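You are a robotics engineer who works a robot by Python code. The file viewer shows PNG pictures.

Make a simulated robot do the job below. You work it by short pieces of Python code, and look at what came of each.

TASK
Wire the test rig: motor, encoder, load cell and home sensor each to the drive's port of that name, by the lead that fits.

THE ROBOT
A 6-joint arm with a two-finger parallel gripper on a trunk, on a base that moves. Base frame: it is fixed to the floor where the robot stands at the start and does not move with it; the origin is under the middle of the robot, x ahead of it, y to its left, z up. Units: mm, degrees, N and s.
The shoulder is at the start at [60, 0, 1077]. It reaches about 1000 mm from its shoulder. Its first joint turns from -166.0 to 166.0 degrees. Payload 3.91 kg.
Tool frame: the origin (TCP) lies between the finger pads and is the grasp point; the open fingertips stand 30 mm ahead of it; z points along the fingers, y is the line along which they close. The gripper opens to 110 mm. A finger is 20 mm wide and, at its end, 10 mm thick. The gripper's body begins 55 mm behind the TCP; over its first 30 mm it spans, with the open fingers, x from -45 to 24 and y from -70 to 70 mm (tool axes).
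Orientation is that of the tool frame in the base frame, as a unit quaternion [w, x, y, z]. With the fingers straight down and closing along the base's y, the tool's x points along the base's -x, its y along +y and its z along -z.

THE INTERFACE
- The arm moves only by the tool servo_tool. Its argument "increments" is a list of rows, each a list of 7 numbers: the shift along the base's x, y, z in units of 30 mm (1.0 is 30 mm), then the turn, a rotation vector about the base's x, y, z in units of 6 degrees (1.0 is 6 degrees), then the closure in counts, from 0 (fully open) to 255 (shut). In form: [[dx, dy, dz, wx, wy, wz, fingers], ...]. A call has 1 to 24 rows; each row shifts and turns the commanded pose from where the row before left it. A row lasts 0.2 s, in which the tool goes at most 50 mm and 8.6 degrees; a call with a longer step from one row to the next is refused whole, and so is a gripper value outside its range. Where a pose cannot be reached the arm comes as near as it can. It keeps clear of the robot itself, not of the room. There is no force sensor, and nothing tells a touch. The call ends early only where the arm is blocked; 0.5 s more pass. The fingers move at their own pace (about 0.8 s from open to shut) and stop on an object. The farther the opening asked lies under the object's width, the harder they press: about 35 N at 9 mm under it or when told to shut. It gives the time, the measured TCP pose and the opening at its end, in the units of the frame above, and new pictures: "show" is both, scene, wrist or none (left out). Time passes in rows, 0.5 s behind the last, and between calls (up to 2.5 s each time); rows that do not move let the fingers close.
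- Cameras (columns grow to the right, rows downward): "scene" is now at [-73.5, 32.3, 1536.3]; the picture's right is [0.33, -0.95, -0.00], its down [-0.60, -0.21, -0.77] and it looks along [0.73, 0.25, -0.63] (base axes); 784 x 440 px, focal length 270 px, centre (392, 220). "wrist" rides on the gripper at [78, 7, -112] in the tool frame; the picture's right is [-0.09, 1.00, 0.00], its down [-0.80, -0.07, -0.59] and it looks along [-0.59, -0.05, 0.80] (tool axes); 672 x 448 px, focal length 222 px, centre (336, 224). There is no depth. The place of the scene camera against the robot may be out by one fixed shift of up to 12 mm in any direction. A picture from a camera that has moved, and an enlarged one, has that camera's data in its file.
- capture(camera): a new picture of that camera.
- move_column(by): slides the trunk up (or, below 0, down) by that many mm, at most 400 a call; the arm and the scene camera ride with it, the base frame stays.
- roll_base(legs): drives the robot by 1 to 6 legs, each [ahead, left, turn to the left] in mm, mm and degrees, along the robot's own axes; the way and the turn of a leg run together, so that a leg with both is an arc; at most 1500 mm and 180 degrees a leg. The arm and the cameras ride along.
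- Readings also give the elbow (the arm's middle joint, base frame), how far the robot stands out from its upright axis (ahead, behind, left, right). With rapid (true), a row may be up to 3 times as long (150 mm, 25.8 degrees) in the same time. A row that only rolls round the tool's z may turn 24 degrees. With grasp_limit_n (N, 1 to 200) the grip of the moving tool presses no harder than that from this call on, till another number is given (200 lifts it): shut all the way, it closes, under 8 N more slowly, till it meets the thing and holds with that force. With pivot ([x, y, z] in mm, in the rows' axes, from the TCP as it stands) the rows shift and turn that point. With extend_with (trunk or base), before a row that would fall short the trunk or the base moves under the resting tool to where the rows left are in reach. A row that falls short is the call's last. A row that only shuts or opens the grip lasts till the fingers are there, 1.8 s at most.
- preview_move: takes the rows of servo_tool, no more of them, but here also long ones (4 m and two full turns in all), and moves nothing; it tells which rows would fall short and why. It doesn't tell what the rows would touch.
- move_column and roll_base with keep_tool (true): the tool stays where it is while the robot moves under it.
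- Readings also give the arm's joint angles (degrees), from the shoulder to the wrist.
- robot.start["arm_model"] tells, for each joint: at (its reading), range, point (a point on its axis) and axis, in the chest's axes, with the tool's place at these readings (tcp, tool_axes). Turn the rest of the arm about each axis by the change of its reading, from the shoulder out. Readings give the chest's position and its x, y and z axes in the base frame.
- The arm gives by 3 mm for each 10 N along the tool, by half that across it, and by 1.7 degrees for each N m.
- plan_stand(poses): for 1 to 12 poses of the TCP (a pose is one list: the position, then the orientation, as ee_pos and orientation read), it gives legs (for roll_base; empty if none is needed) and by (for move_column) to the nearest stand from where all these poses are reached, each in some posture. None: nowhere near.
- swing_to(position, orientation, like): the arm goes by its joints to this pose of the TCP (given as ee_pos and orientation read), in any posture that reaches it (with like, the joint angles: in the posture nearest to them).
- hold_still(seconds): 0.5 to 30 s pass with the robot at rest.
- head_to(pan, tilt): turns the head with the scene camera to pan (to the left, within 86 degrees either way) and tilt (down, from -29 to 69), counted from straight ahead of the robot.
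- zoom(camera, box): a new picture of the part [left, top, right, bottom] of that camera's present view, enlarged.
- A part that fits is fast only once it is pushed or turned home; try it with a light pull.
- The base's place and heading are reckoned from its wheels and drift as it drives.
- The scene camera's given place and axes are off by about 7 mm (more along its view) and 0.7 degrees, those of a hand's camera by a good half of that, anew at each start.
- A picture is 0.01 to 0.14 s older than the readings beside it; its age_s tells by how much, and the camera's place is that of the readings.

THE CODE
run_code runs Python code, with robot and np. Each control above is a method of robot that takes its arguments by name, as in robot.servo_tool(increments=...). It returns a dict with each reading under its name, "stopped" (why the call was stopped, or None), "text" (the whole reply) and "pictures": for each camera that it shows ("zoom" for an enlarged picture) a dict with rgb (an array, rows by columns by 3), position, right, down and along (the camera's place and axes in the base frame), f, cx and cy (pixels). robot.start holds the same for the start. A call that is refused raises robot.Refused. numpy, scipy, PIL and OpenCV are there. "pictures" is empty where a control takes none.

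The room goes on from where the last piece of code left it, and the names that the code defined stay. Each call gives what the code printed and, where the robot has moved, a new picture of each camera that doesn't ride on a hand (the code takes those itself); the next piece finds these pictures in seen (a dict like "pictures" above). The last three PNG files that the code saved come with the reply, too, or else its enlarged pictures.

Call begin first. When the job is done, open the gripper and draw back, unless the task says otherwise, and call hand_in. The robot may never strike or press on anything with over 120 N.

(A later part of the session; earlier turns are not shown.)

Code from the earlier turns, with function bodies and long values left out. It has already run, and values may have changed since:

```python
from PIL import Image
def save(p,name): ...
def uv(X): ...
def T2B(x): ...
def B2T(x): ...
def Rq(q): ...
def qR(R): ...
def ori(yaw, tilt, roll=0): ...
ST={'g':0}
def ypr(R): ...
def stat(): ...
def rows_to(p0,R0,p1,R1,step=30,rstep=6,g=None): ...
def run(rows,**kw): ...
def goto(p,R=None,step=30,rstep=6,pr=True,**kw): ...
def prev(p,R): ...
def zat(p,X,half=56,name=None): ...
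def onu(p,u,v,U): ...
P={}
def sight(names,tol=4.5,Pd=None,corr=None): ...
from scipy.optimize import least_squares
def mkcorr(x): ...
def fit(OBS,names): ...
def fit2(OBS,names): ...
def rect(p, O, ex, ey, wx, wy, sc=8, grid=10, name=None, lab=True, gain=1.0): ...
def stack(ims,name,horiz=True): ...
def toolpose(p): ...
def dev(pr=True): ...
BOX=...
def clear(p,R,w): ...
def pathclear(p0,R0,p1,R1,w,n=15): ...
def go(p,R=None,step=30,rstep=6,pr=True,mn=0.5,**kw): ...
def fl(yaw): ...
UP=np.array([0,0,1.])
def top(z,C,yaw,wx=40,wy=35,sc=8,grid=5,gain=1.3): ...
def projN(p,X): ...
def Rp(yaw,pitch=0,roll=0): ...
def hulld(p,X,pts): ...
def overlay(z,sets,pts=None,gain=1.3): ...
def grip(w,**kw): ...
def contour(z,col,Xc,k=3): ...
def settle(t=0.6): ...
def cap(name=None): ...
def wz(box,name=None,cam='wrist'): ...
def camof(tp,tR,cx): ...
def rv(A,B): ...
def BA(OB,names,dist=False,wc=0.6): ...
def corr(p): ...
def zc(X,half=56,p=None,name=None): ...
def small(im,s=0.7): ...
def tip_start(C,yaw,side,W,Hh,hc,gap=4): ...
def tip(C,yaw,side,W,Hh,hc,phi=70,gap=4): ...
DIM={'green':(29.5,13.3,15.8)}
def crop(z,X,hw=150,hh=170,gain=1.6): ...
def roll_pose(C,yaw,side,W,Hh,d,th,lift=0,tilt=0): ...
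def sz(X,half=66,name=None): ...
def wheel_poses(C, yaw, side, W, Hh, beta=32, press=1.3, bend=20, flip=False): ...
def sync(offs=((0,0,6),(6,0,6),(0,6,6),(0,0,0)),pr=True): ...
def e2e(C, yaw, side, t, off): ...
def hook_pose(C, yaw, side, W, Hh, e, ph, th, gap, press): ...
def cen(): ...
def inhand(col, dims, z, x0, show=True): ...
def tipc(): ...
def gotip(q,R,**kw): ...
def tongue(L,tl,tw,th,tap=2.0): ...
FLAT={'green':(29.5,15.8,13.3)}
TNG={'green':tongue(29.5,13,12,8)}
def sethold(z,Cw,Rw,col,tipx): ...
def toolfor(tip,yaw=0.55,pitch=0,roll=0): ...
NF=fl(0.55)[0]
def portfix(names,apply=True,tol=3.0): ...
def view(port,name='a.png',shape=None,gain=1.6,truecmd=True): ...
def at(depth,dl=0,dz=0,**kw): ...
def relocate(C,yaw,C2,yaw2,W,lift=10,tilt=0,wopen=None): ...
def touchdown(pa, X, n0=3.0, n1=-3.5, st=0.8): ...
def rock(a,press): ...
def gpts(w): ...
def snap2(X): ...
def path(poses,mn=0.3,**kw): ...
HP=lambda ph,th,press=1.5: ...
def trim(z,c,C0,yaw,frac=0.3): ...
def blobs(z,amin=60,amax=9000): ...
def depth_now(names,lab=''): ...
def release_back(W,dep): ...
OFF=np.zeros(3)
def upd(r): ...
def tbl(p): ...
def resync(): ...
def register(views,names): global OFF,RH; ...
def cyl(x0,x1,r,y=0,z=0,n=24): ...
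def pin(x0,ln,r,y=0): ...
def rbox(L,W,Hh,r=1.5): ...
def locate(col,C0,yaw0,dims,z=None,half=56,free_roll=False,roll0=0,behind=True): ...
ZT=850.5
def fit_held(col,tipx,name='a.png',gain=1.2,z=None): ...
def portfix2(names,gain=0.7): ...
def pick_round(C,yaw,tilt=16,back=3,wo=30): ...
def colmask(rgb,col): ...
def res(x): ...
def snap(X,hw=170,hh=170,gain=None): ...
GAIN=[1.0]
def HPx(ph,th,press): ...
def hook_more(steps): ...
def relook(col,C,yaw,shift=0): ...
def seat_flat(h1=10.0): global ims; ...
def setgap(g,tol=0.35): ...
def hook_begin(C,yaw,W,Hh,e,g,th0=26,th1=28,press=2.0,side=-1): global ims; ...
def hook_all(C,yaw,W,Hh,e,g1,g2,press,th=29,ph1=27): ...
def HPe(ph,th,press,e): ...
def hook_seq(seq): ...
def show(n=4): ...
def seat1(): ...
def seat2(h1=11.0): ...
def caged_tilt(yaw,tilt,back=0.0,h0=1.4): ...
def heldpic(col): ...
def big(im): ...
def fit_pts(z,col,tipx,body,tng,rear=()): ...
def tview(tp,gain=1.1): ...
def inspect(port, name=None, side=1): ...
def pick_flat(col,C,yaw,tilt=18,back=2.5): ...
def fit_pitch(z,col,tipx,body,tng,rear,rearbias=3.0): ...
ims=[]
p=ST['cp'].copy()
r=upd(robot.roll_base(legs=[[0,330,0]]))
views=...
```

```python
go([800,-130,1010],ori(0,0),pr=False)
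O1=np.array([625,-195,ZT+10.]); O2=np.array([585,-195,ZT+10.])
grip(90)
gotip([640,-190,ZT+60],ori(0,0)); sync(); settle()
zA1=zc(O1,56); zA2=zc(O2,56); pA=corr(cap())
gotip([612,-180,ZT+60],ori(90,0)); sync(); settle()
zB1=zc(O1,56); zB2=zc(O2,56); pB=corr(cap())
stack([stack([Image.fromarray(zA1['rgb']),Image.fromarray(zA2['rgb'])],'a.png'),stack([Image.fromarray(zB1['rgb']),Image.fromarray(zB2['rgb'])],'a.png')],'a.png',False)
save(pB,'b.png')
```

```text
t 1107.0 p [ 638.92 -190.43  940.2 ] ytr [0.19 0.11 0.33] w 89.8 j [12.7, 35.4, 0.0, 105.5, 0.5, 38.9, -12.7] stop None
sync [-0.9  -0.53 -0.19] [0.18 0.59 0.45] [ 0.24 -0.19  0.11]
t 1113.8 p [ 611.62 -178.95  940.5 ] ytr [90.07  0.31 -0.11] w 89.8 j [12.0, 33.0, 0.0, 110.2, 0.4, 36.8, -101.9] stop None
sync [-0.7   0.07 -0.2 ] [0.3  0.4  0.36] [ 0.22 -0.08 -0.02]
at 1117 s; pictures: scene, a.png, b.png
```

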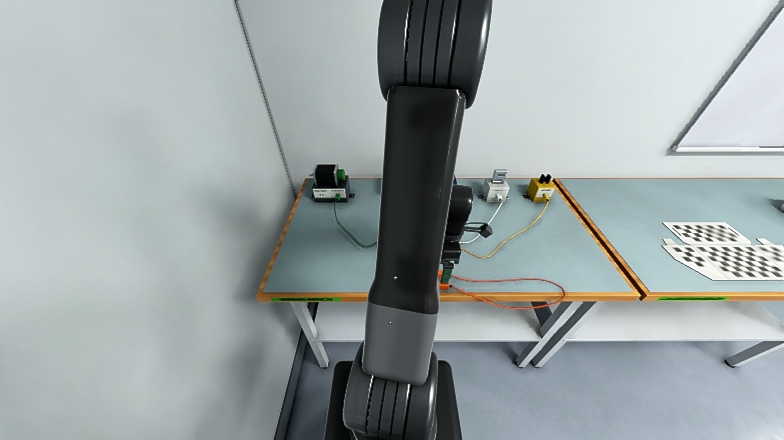

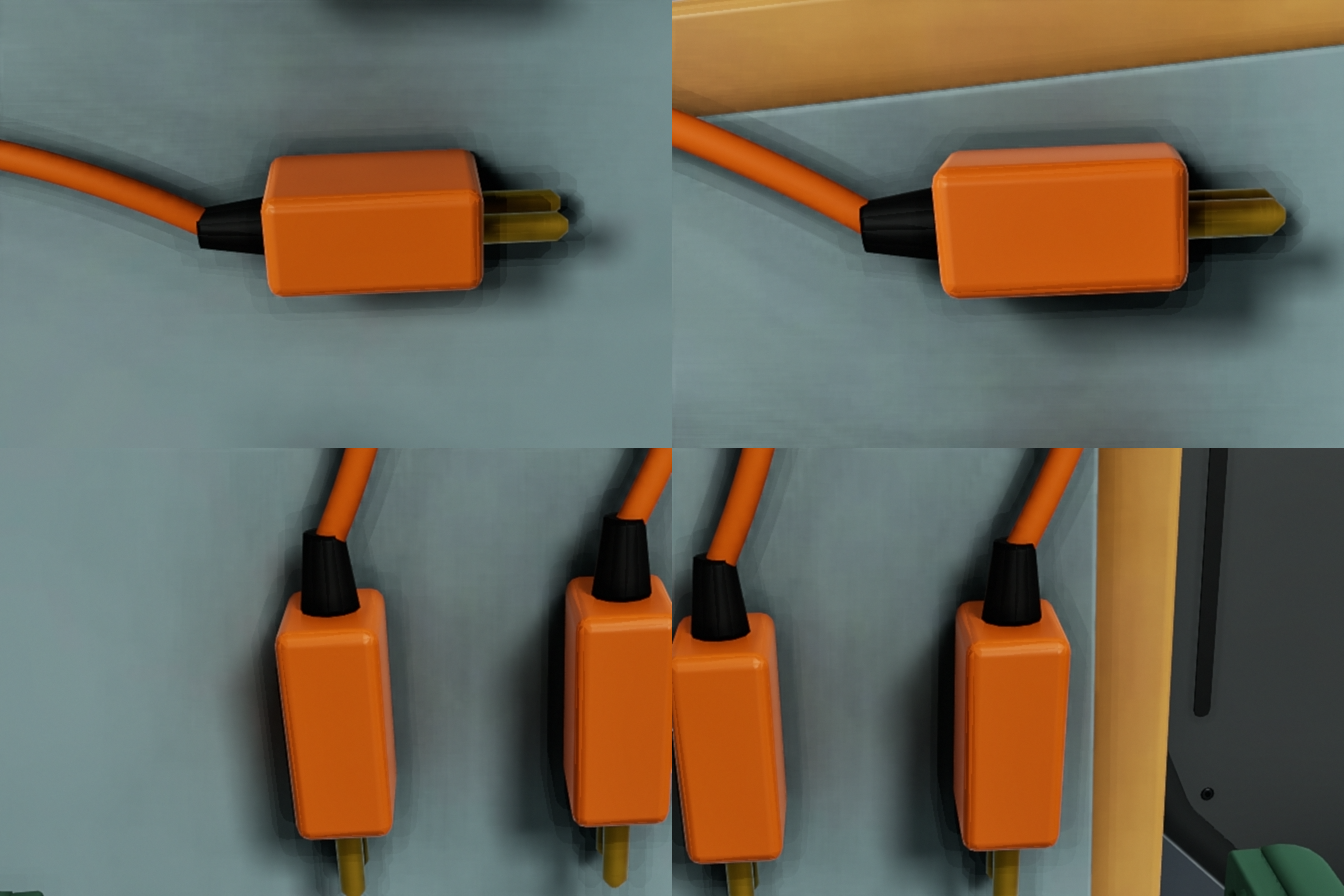

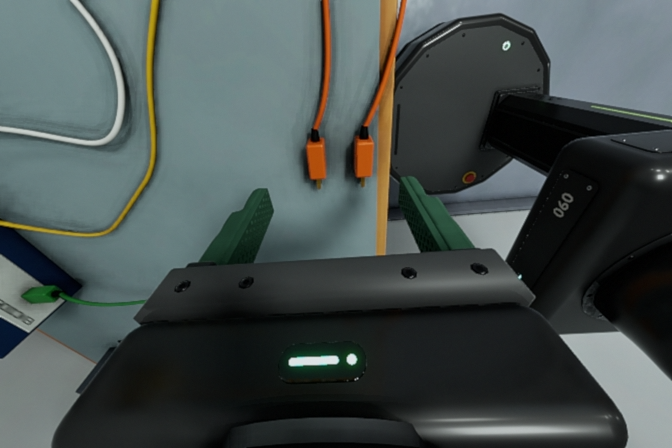

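```python
gotip([590,-190,ZT+60],ori(0,25),pr=False); sync(); settle()
zC1=zc(O1,56); zC2=zc(O2,56)
VS=[[(zA1,0),(zB1,1),(zC1,0)],[(zA2,0),(zB2,1),(zC2,0)]]
CS=[[ (z,(trim(z,contour(z,'orange',O),O,95,0.25) if b else contour(z,'orange',O))) for z,b in vs] for vs,O in zip(VS,(O1,O2))]
def posO(x,i):
    L,W,Hh,r=x[:4]; a=x[4+3*i:7+3*i]; return rbox(L,W,Hh,r)@Rp(a[2]).T+[a[0],a[1],ZT+Hh/2]
def resO(x): return np.concatenate([hulld(z,posO(x,i),c[::2])+0.5 for i in (0,1) for z,c in CS[i]])
s=least_squares(resO,[34,18,22,1.5,625,-195,93,585,-195,93],loss='cauchy',f_scale=1.5); print(s.x,np.median(abs(s.fun)))
xO=s.x
stack([stack([overlay(z,[posO(xO,i)],c,1.0).resize((480,320)) for z,c in CS[i]],'a.png') for i in (0,1)],'a.png',False)
stack([Image.fromarray(zC1['rgb']),Image.fromarray(zC2['rgb'])],'b.png')
```

```text
sync [-0.82 -0.41 -0.15] [0.77 0.68 0.18] [ 0.15  0.31 -0.2 ]
[  29.99   13.76   20.12    0.32  625.26 -189.21   87.15  585.21 -187.68   86.98] 0.7742301519957664
at 1124 s; pictures: scene, a.png, b.png
```

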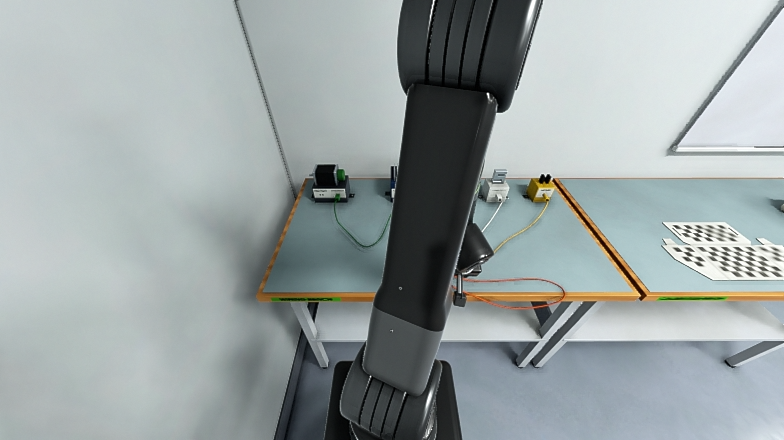

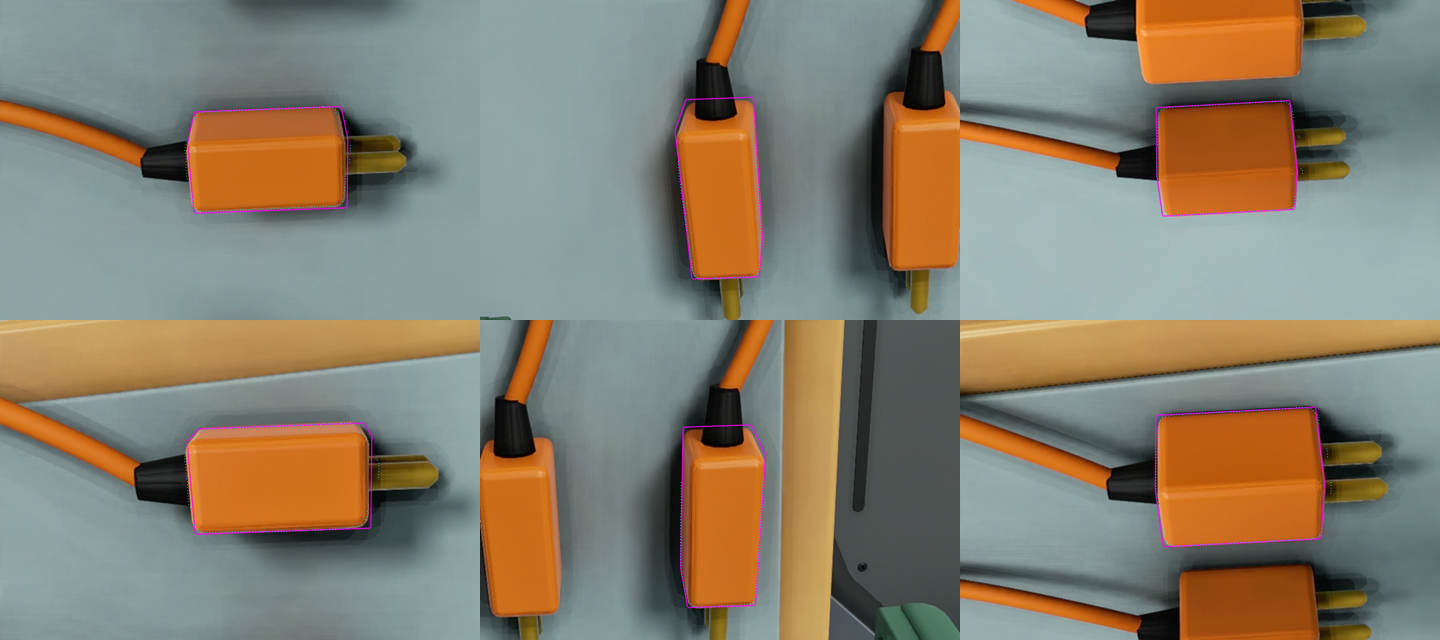

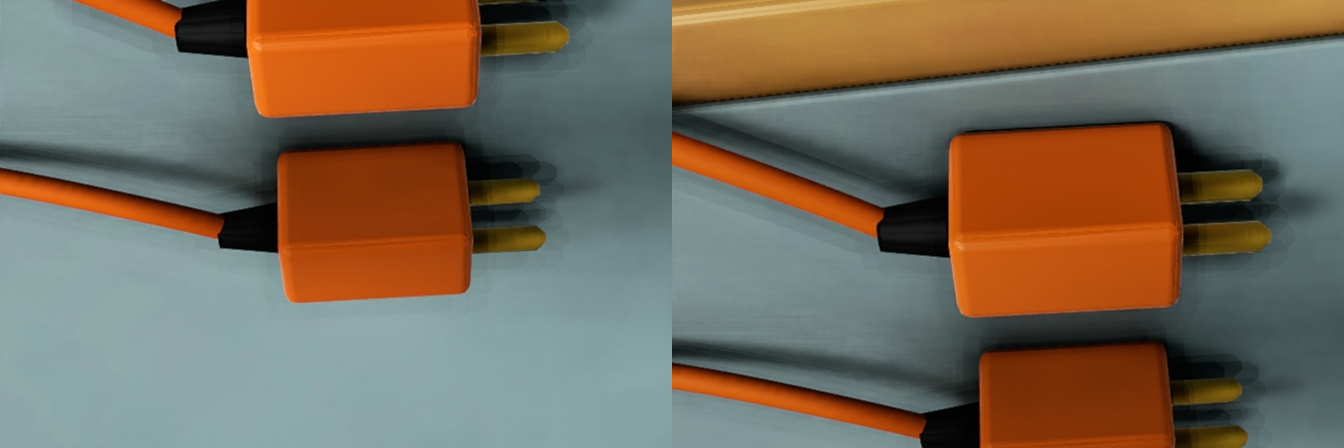

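```python
def res2(y): return resO(np.r_[y[:3],1.5,y[3:]])
s=least_squares(res2,np.r_[xO[:3],xO[4:]],loss='cauchy',f_scale=1.5); print(s.x,np.median(abs(s.fun)))
xO=np.r_[s.x[:3],1.5,s.x[3:]]
def pinsO(x,i,ln=12,r=2.2):
    a=x[4+3*i:7+3*i]; R=Rp(a[2],0,90); return [pin(15,ln,r,y)@R.T+[a[0],a[1],ZT+x[2]/2] for y in (-5,5)]
stack([stack([overlay(z,[posO(xO,i)]+pinsO(xO,i),None,1.0).crop((130,50,630,448)) for z,c in CS[i]],'a.png') for i in (0,1)],'a.png',False)
```

```text
[  30.23   14.03   20.76  625.05 -189.17   87.2   585.21 -187.66   86.94] 0.9251035133941627
at 1124 s; pictures: a.png
```

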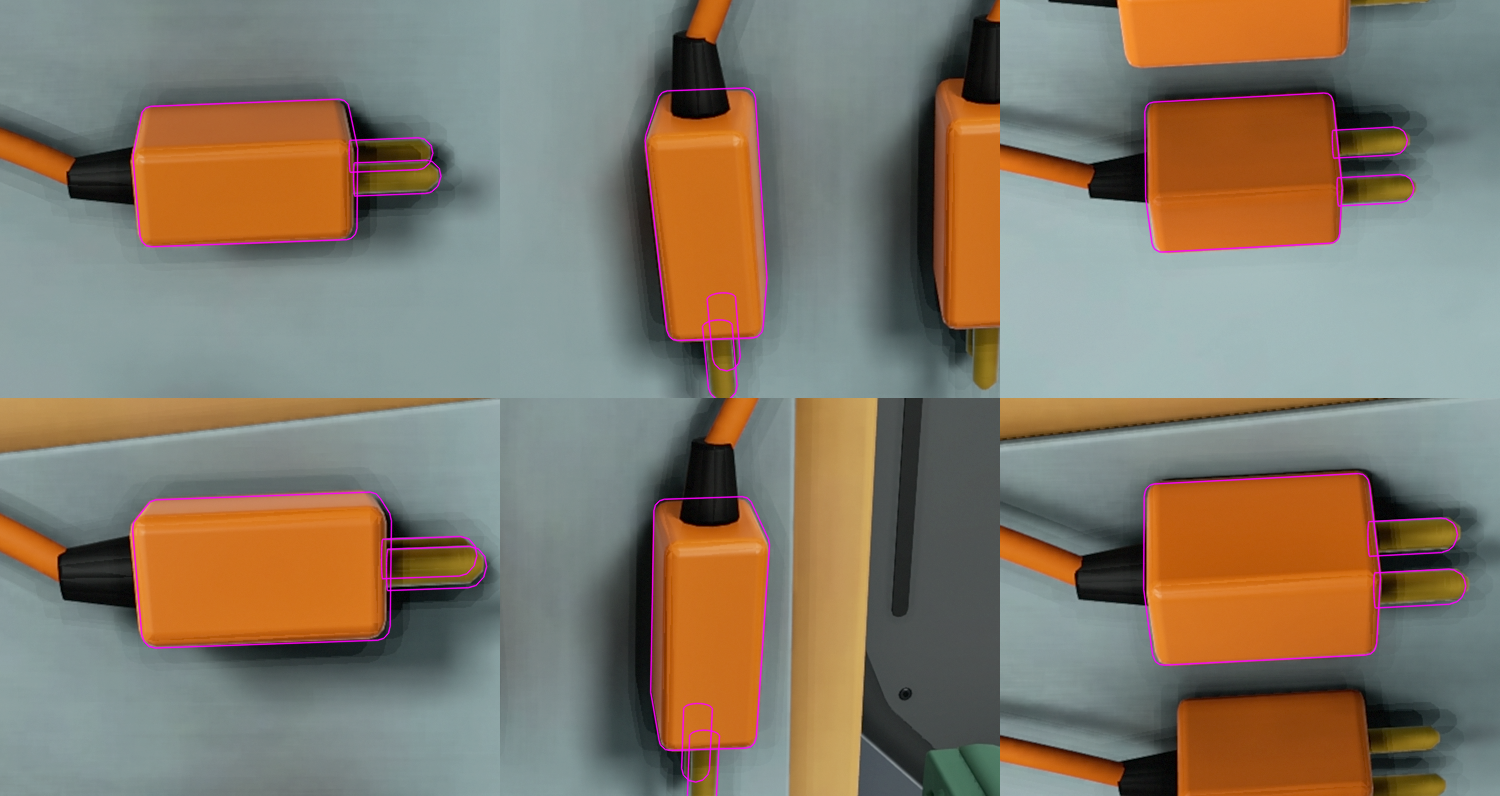

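```python
DIM['orange']=(30,14,20.9); FLAT['orange']=(30,20.9,14); TNG['orange']=[pin(15,12,2.0,y) for y in (-5,5)]
O1=np.array([625.05,-189.2,ZT+10.45]); O2=np.array([585.2,-187.7,ZT+10.45])
gotip([590,-190,ZT+60],ori(87,0),pr=False); sync()
relocate(O2,87,np.array([640,50,0]),82,14,lift=14)
sync(); settle()
C,yaw,im=locate('orange',[640,50,ZT+10.45],82,DIM['orange']); im.save('a.png'); cap('b.png')
```

```text
sync [ 0.65 -0.15  0.37] [0.28 0.1  0.33] [0.43 0.15 0.29]
held 13.1
sync [-0.73 -0.56 -0.16] [0.1  0.66 0.67] [-0.36  0.03 -0.22]
orange at [628.01  43.18] 861.0 yaw 56.8 roll 0.0 med 0.76
at 1151 s; pictures: scene, a.png, b.png
```

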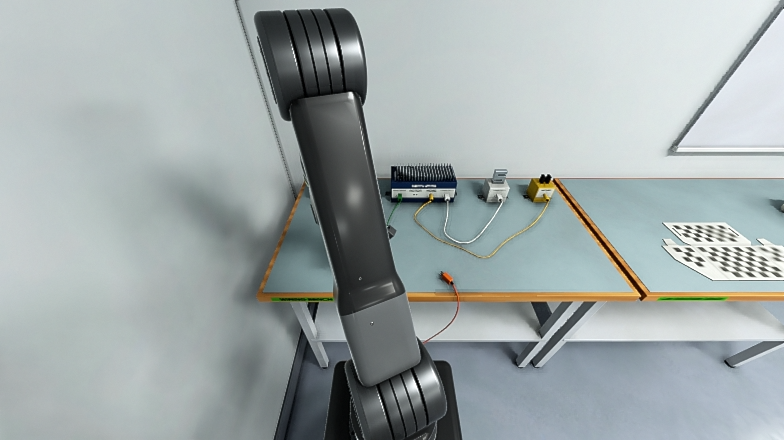

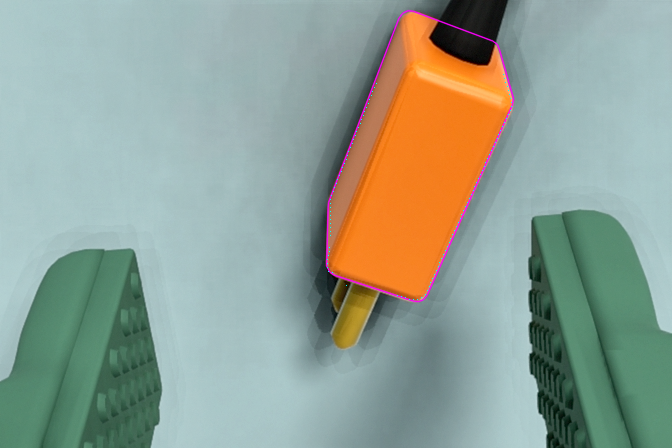

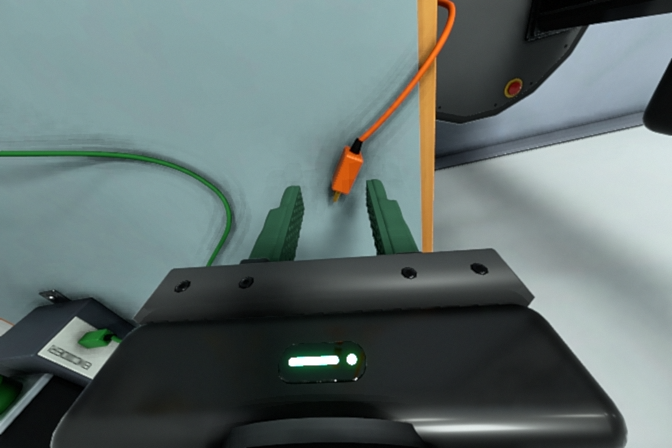

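```python
C,yaw,im=locate('orange',C,yaw,DIM['orange'])
s1=sz([620,-195,ZT+10],40)
settle(0.5)
C,yaw,im=locate('orange',C,yaw,DIM['orange'])
s2=sz([620,-195,ZT+10],40)
print(type(s1))
ia=[Image.fromarray(s['rgb']) if isinstance(s,dict) else s for s in (s1,s2)]
stack([i.resize((700,int(700*i.size[1]/i.size[0]))) for i in ia],'a.png')
```

```text
orange at [627.9   43.06] 861.0 yaw 56.6 roll 0.0 med 0.79
orange at [627.89  43.08] 861.0 yaw 56.6 roll 0.0 med 0.77
<class 'dict'>
at 1151 s; pictures: scene, a.png
```

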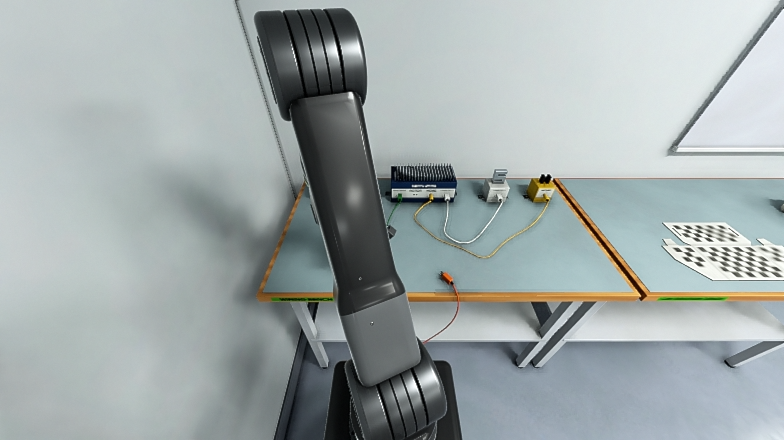

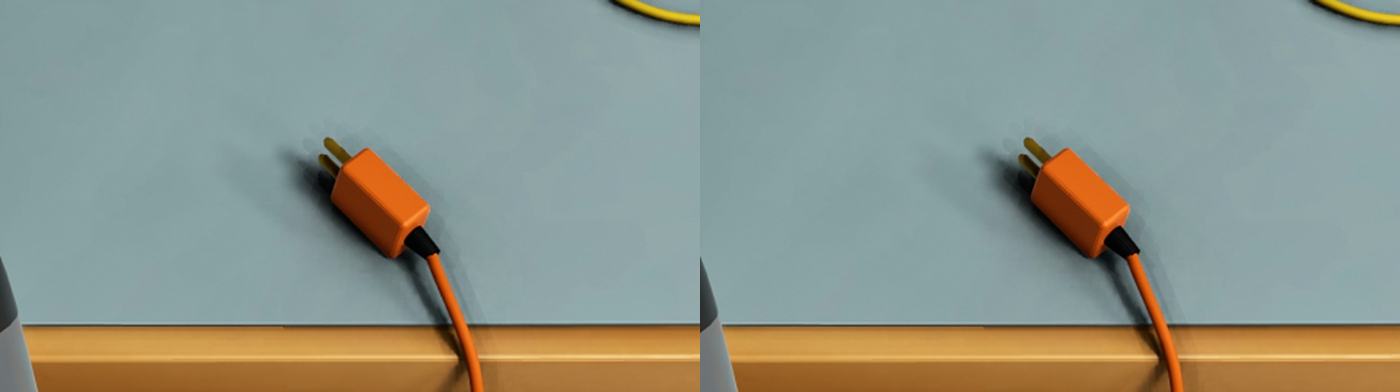

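```python
O2,y2=C.copy(),yaw
go([700,-60,1080],ori(0,0),pr=False); settle(); pv=corr(cap())
rect(pv,np.array([750,0,ZT+2]),np.array([0,-1.,0]),np.array([1.,0,0]),400,260,sc=1.5,grid=50,name='b.png',gain=1.2)
gotip([615,-198,ZT+50],ori(35,0),pr=False); sync(); settle()
O1,y1,im=locate('orange',[615,-198,ZT+10.45],35,DIM['orange']); im.save('a.png')
```

```text
sync [-0.2  -0.13  0.34] [0.87 0.39 0.39] [ 0.12 -0.28  0.33]
orange at [ 610.06 -200.62] 861.0 yaw 37.7 roll 0.0 med 0.95
at 1161 s; pictures: scene, b.png, a.png
```

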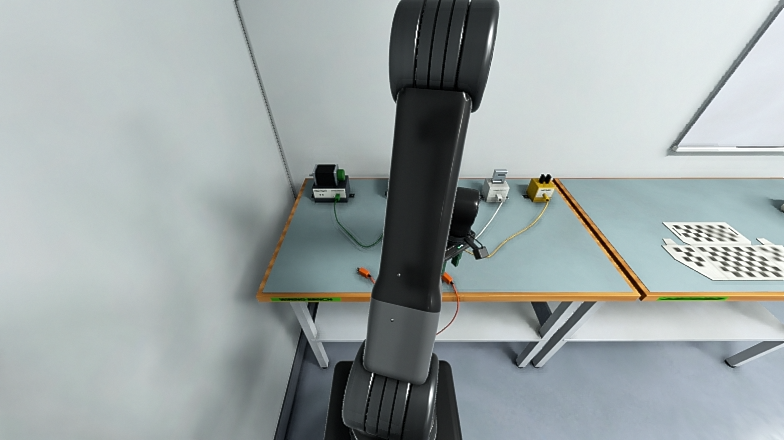

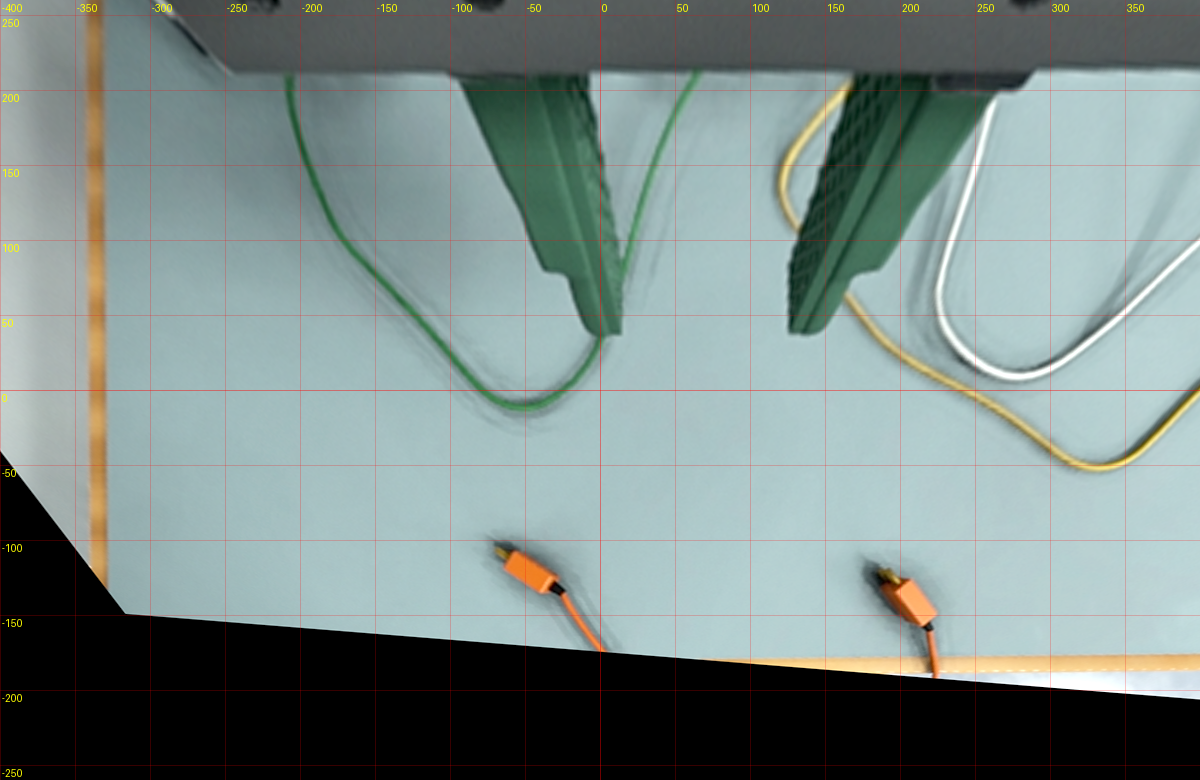

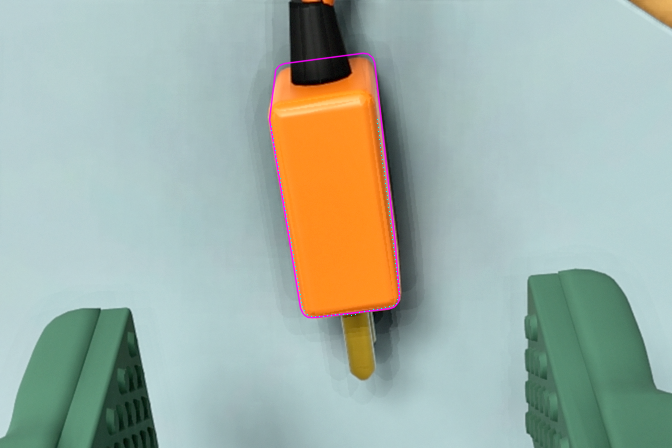

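```python
relocate(O1,y1,np.array([785,-85,0]),40,14,lift=8)
sync(); settle()
O1,y1,im=locate('orange',[785,-85,ZT+10.45],40,DIM['orange']); im.save('a.png')
go([700,-60,1080],ori(0,-10),pr=False); settle(); pv=corr(cap())
rect(pv,np.array([700,0,ZT+2]),np.array([0,-1.,0]),np.array([1.,0,0]),400,260,sc=1.5,grid=50,name='b.png',gain=1.2)
```

```text
held 13.3
sync [0.06 0.87 0.02] [0.24 0.64 0.33] [-0.26  0.06 -0.13]
orange at [783.36 -83.98] 861.0 yaw 31.9 roll 0.0 med 0.70
at 1182 s; pictures: scene, a.png, b.png
```

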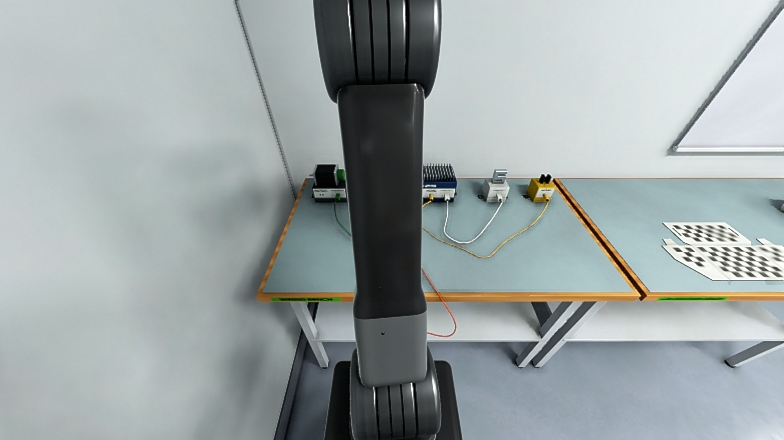

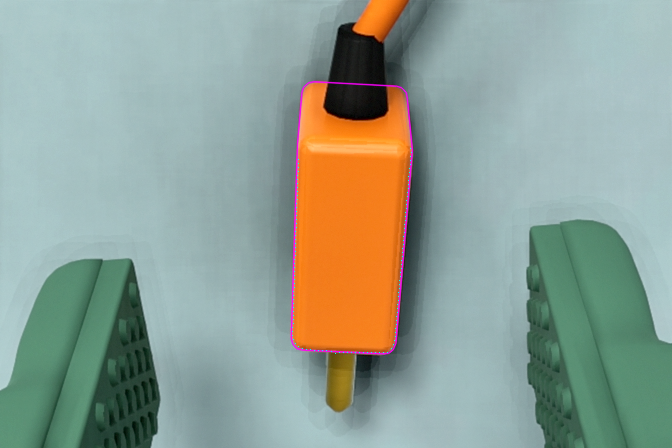

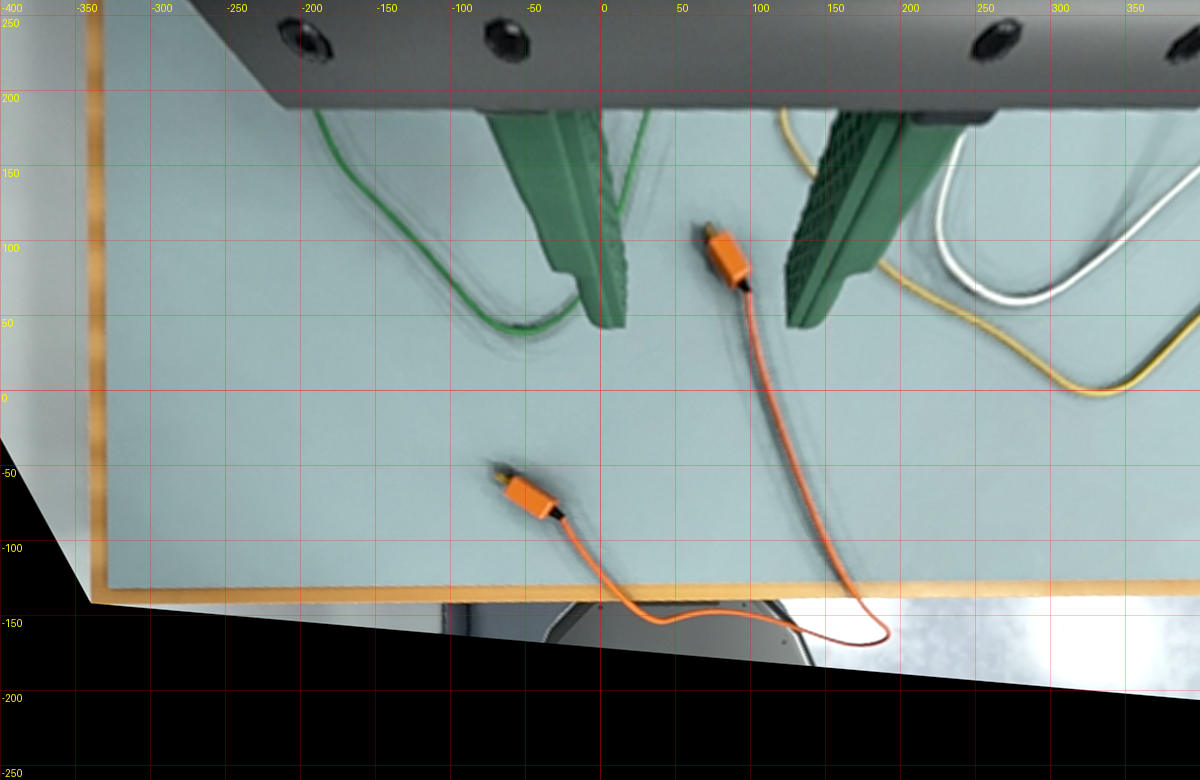

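```python
gotip([O2[0],O2[1],ZT+45],ori(y2,0),pr=False); sync(); settle()
O2,y2,im=locate('orange',O2,y2,DIM['orange'])
relocate(O2,y2,np.array([745,200,0]),62,14,lift=8)
sync(); settle()
O2,y2,im=locate('orange',[745,200,ZT+10.45],60,DIM['orange']); im.save('a.png'); cap('b.png')
```

```text
sync [-0.56  0.05 -0.61] [0.65 0.44 0.4 ] [0.04 0.22 0.18]
orange at [628.18  43.62] 861.0 yaw 56.2 roll 0.0 med 0.74
held 12.7
sync [ 0.61 -0.69 -0.03] [0.3  0.51 0.21] [ 0.25 -0.17 -0.1 ]
orange at [746.64 200.59] 861.0 yaw 61.2 roll 0.0 med 0.74
at 1206 s; pictures: scene, a.png, b.png
```

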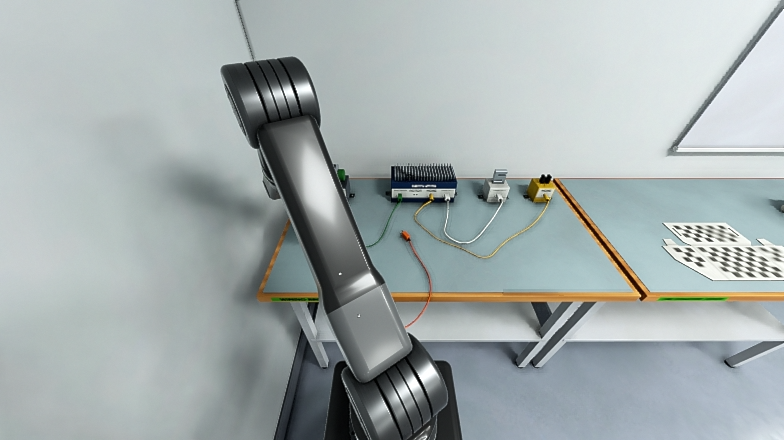

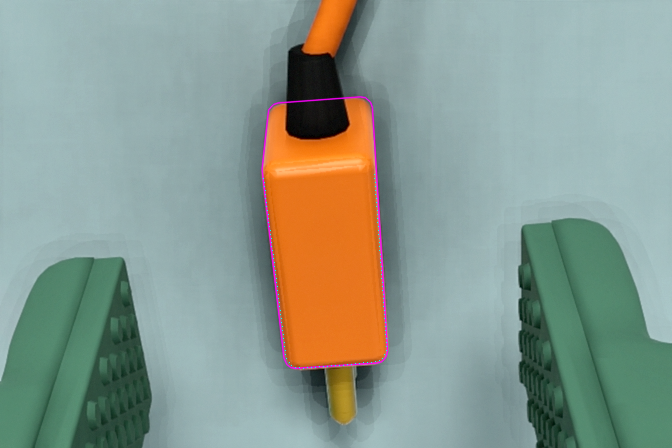

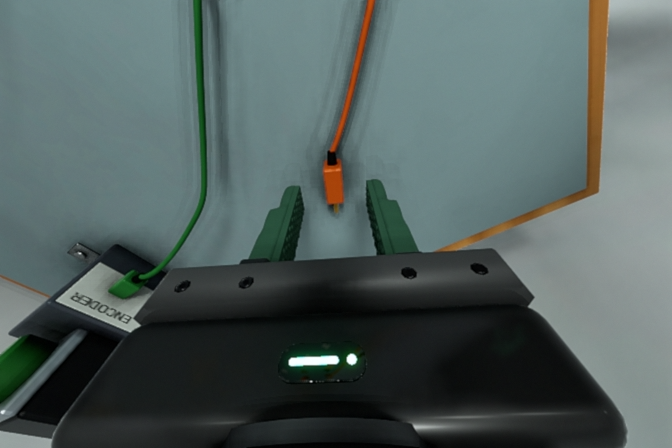

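```python
GAIN[0]=1.0
pa,Ra=hook_pose(O2,y2,-1,14,20.9,4.5,0,27,24.8,1.5); print(pa, pathclear(pa+UP*20,Ra,pa,Ra,25)); prev(pa,Ra)
gotip([O2[0],O2[1],ZT+45],ori(y2,0),pr=False)
hook_begin(O2,y2,14,20.9,4.5,24.8,th0=27,th1=29,press=1.5)
show()
```

```text
[727.22 211.28 891.  ] {'table:f': 4.1, 'table:b': 58.2, 'lwall:b': 120.0}
gap 24.9
[-0.92 -0.16  1.62] [1.58 0.13 1.28]
[-0.68  0.89  0.97] [-1.09 -0.73  0.51] 25.5
at 1214 s; pictures: scene, a.png
```

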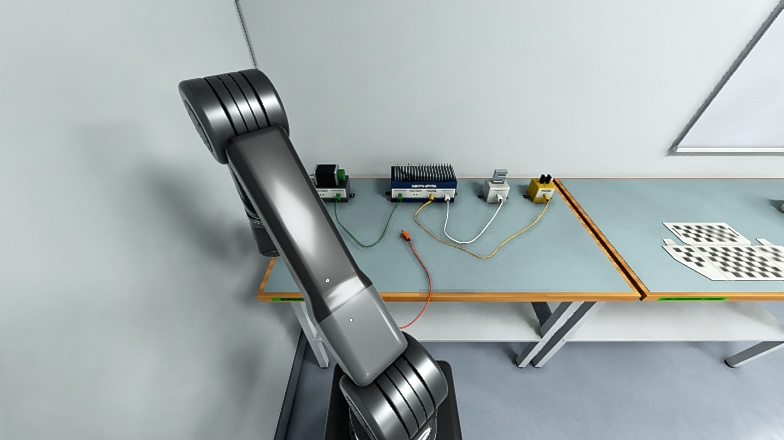

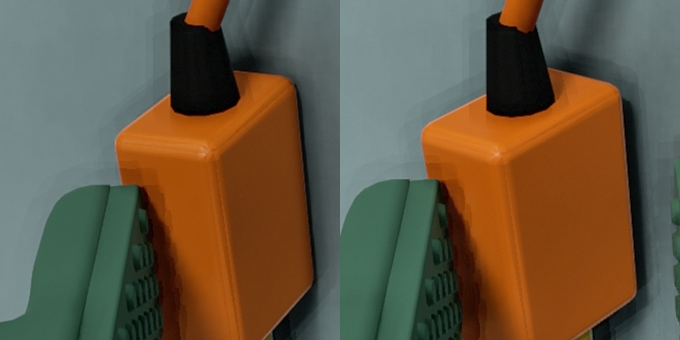

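```python
def snap(X,hw=170,hh=170,gain=None): ims.append(crop(zc(X,56),X,hw+10,max(hh,200),GAIN[0] if gain is None else gain))
ims=[]
hook_seq([(16,29,1.5,4.5),(19,29,1.8,2.2),(25,29,1.8,2.0),(31,29,1.5,2.0)])
show()
```

```text
[19.  29.   1.8  2.2] 1.9 1.9 25.6
[25.  29.   1.8  2. ] 2.6 1.6 25.4
[31.  29.   1.5  2. ] 1.1 0.8 25.4
at 1216 s; pictures: scene, a.png
```

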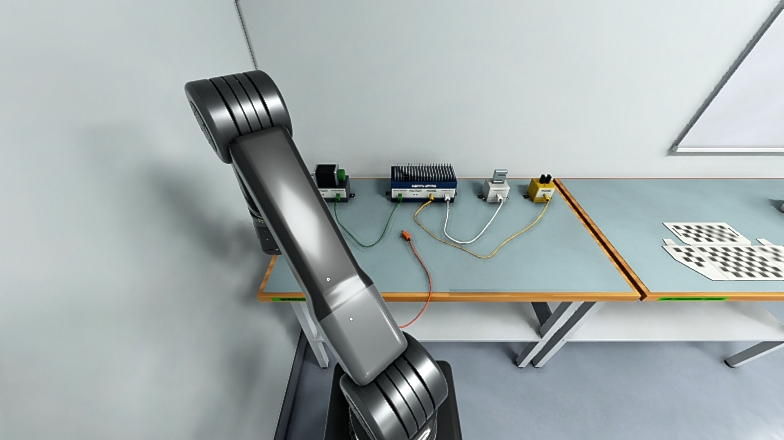

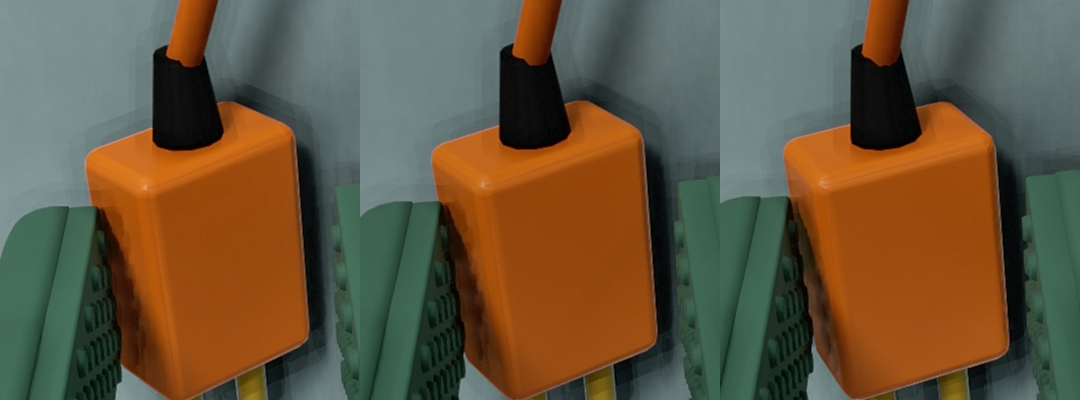

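```python
ims=[]
hook_seq([(31,29,1.5,2.0),(36,29,1.3,2.0),(41,29,1.0,2.0)])
show()
```

```text
[36.  29.   1.3  2. ] -0.2 -0.6 25.2
[41. 29.  1.  2.] -0.4 0.4 25.1
at 1218 s; pictures: scene, a.png
```

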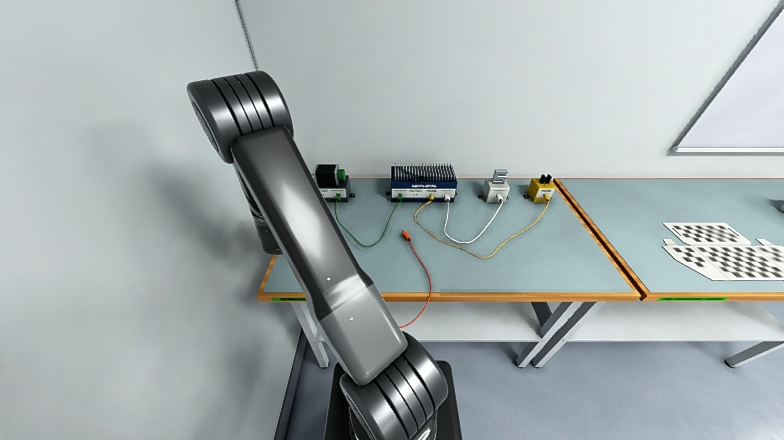

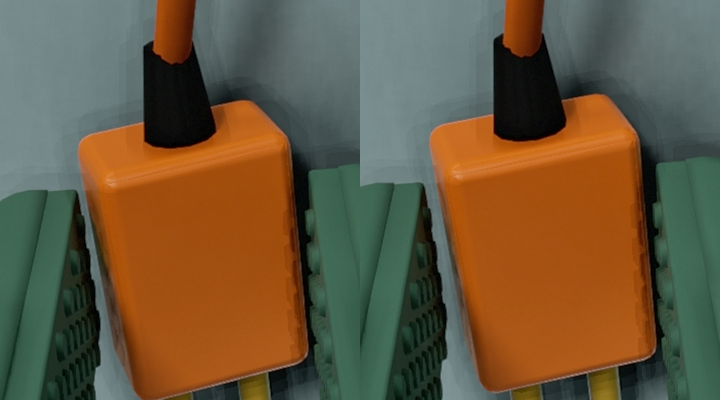

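```python
ims=[]
seat1()
if 19.5<ST['w']<24.5: seat2(h1=12.0)
show()
```

```text
closed 22.4 [-0.44 -0.06 -0.79]
upright 22.3 [-1.55 -0.18  1.3 ]
9.0 22.3 0.0
6.0 22.3 0.6000000000000227
3.0 21.8 0.6000000000000227
2.2 22.0 0.8999999999999773
at 1228 s; pictures: scene, a.png
```

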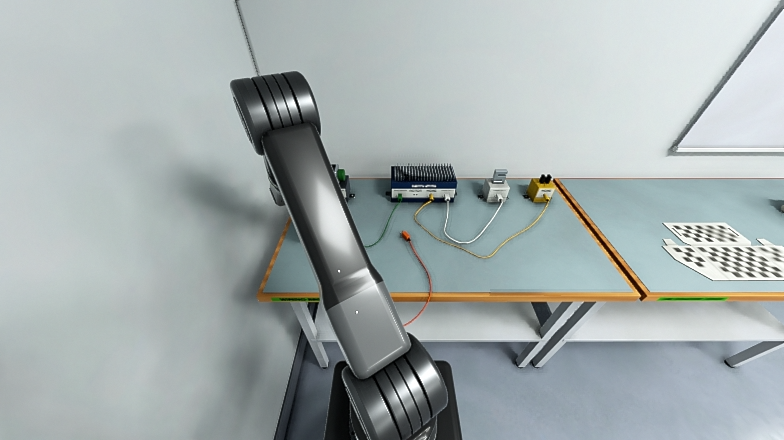

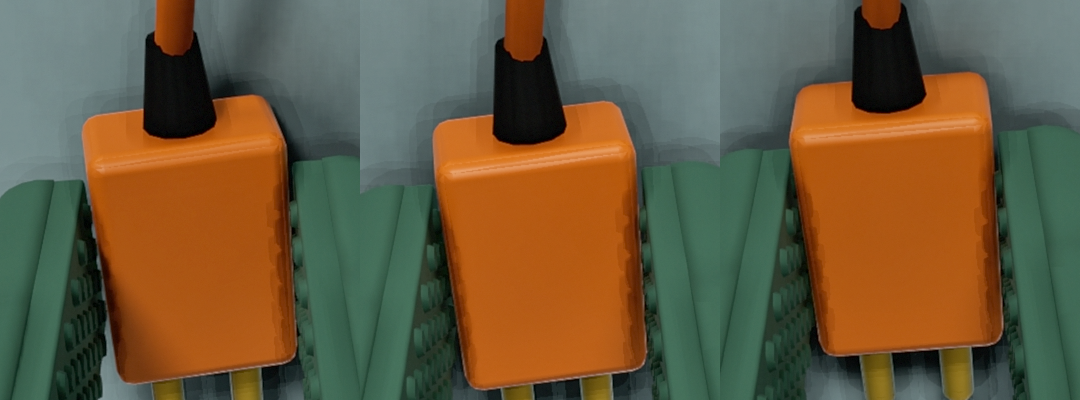

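```python
ims=[]
caged_tilt(y2,22,back=3.0)
show(); 
z=heldpic('orange'); big(Image.fromarray(z['rgb'])).save('b.png')
```

```text
squeezed 20.9
caged 25.0
light 21.6
firm 20.4
at 1235 s; pictures: scene, a.png, b.png
```

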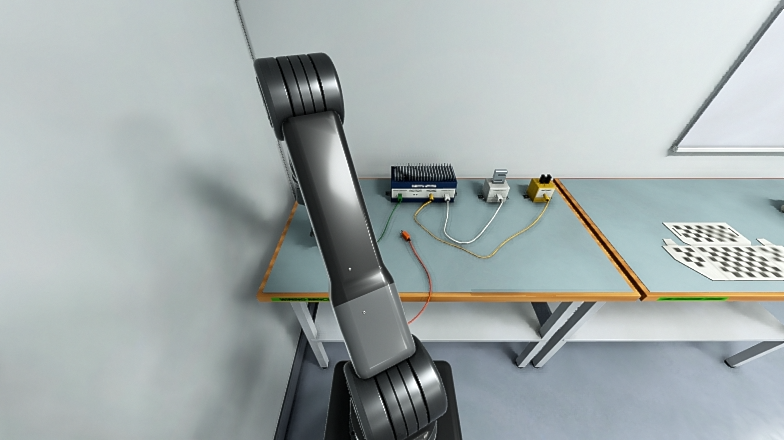

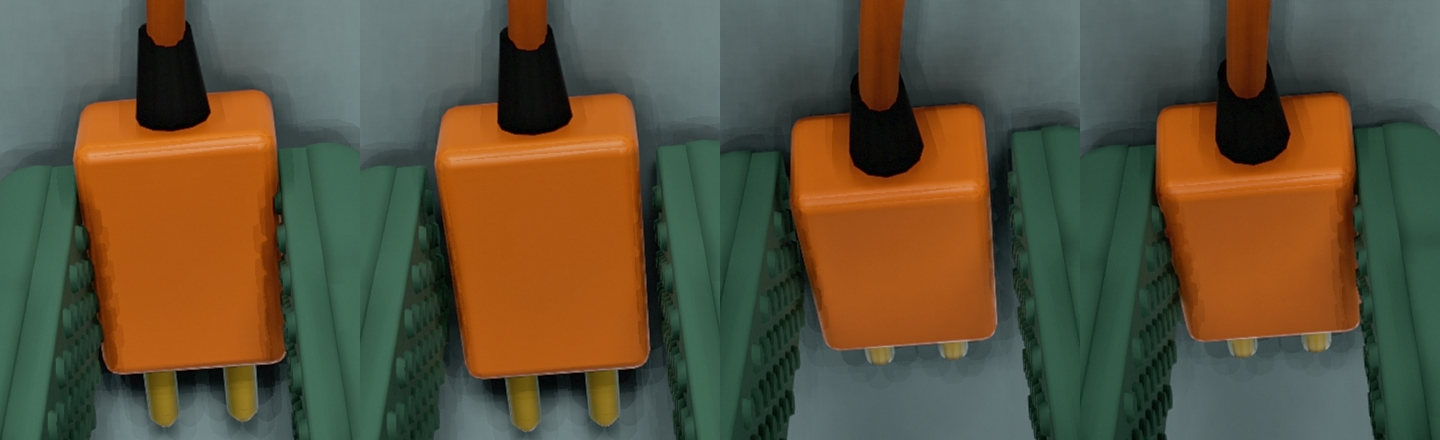

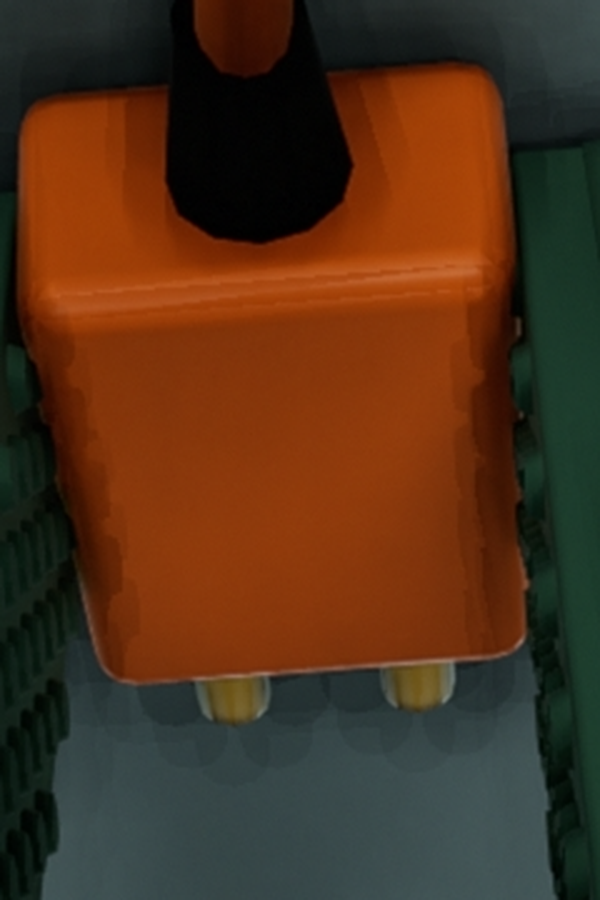

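```python
FLAT['orange']=(30,21.8,14); DIM['orange']=(30,14,21.5)
body=[(150,683),(300,674),(480,658),(95,635),(526,620),(19,200),(513,180)]; rear=[(100,90),(400,66)]
tng=[(233,726),(418,712),(197,690),(270,688),(381,675),(455,672)]
fit_pts(z,'orange',27,body,tng,rear)
print(ypr(z['tR']),(z['tp']+z['tR'][:,2]*30)[2]-ZT)
```

```text
level [0.21 0.15] [-0.53 -0.09 -1.64 -1.87 -2.38 -1.6   0.67  1.39  0.8   0.03 -0.2   0.69 -0.93] free pitch [ 0.67  0.12 -0.86] [-1.6  -1.16 -2.71 -1.79 -2.13 -1.15  1.01 -1.06 -0.66  1.88  1.25  0.26 -0.2   0.65 -0.7 ]
held [-0.92  0.14 28.28]
[60.99 21.86 -0.33] 5.0626528936780915
at 1235 s; pictures: a.png
```

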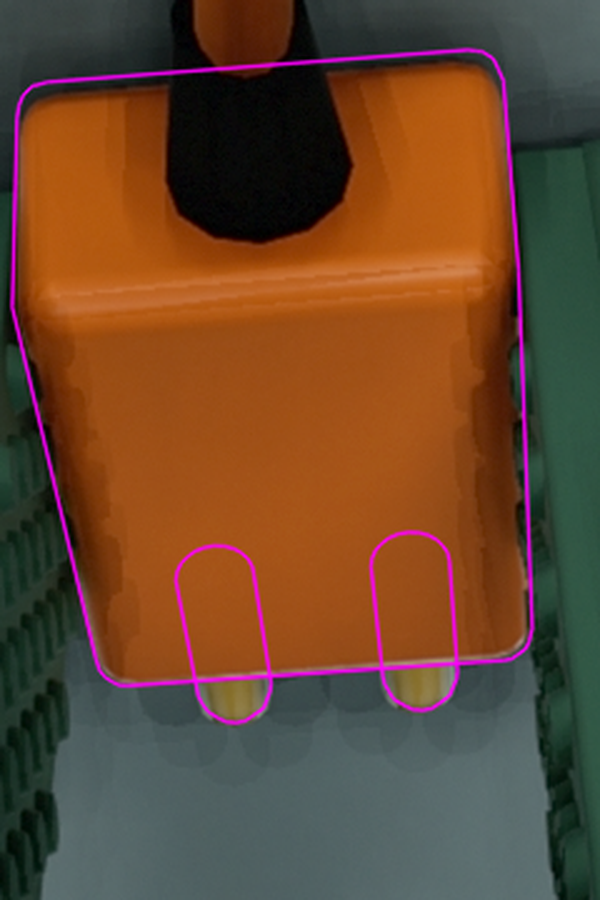

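```python
PORT=(P['m_A']+P['m_B'])/2
for d in (-25,0,12,17):
    p_,R_=toolfor(PORT+NF*d); print(d,pathclear(p_,R_,p_,R_,ST['w'],2))
go(ST['cp']+UP*45,step=8,pr=False)
go(*toolfor(PORT-NF*90+UP*12),step=14,rstep=4)
at(-25,step=8); sync(); at(-25); settle()
portfix(['m_A','m_B'],apply=False)
z,im=view(PORT,'a.png',gain=1.1); cap('b.png')
```

```text
-25 {'table:f': 34.0, 'mbase:f': 41.1, 'motor:b': 50.8}
0 {'mbase:f': 16.1, 'motor:b': 25.8, 'motor:f': 27.1}
12 {'mbase:f': 4.1, 'motor:b': 13.8, 'motor:f': 15.1}
17 {'mbase:f': -0.9, 'motor:b': 8.8, 'motor:f': 10.1}
t 1240.8 p [844.74 233.5  926.7 ] ytr [ 0.52 21.62 -0.7 ] w 20.4 j [-34.2, 53.6, 0.0, 77.2, -23.2, 33.6, 51.9] stop None
sync [-0.7  -1.21 -0.53] [0.34 0.12 0.34] [-0.41  0.26 -0.17]
portfix ['m_A', 'm_B'] d [-0.32 -0.64 -0.61] true-cmd [-0.03 -0.65 -0.84] [ 0.13 -0.26 -0.15] res [-0.02 -0.1  -0.03  0.05]
at 1247 s; pictures: scene, a.png, b.png
```

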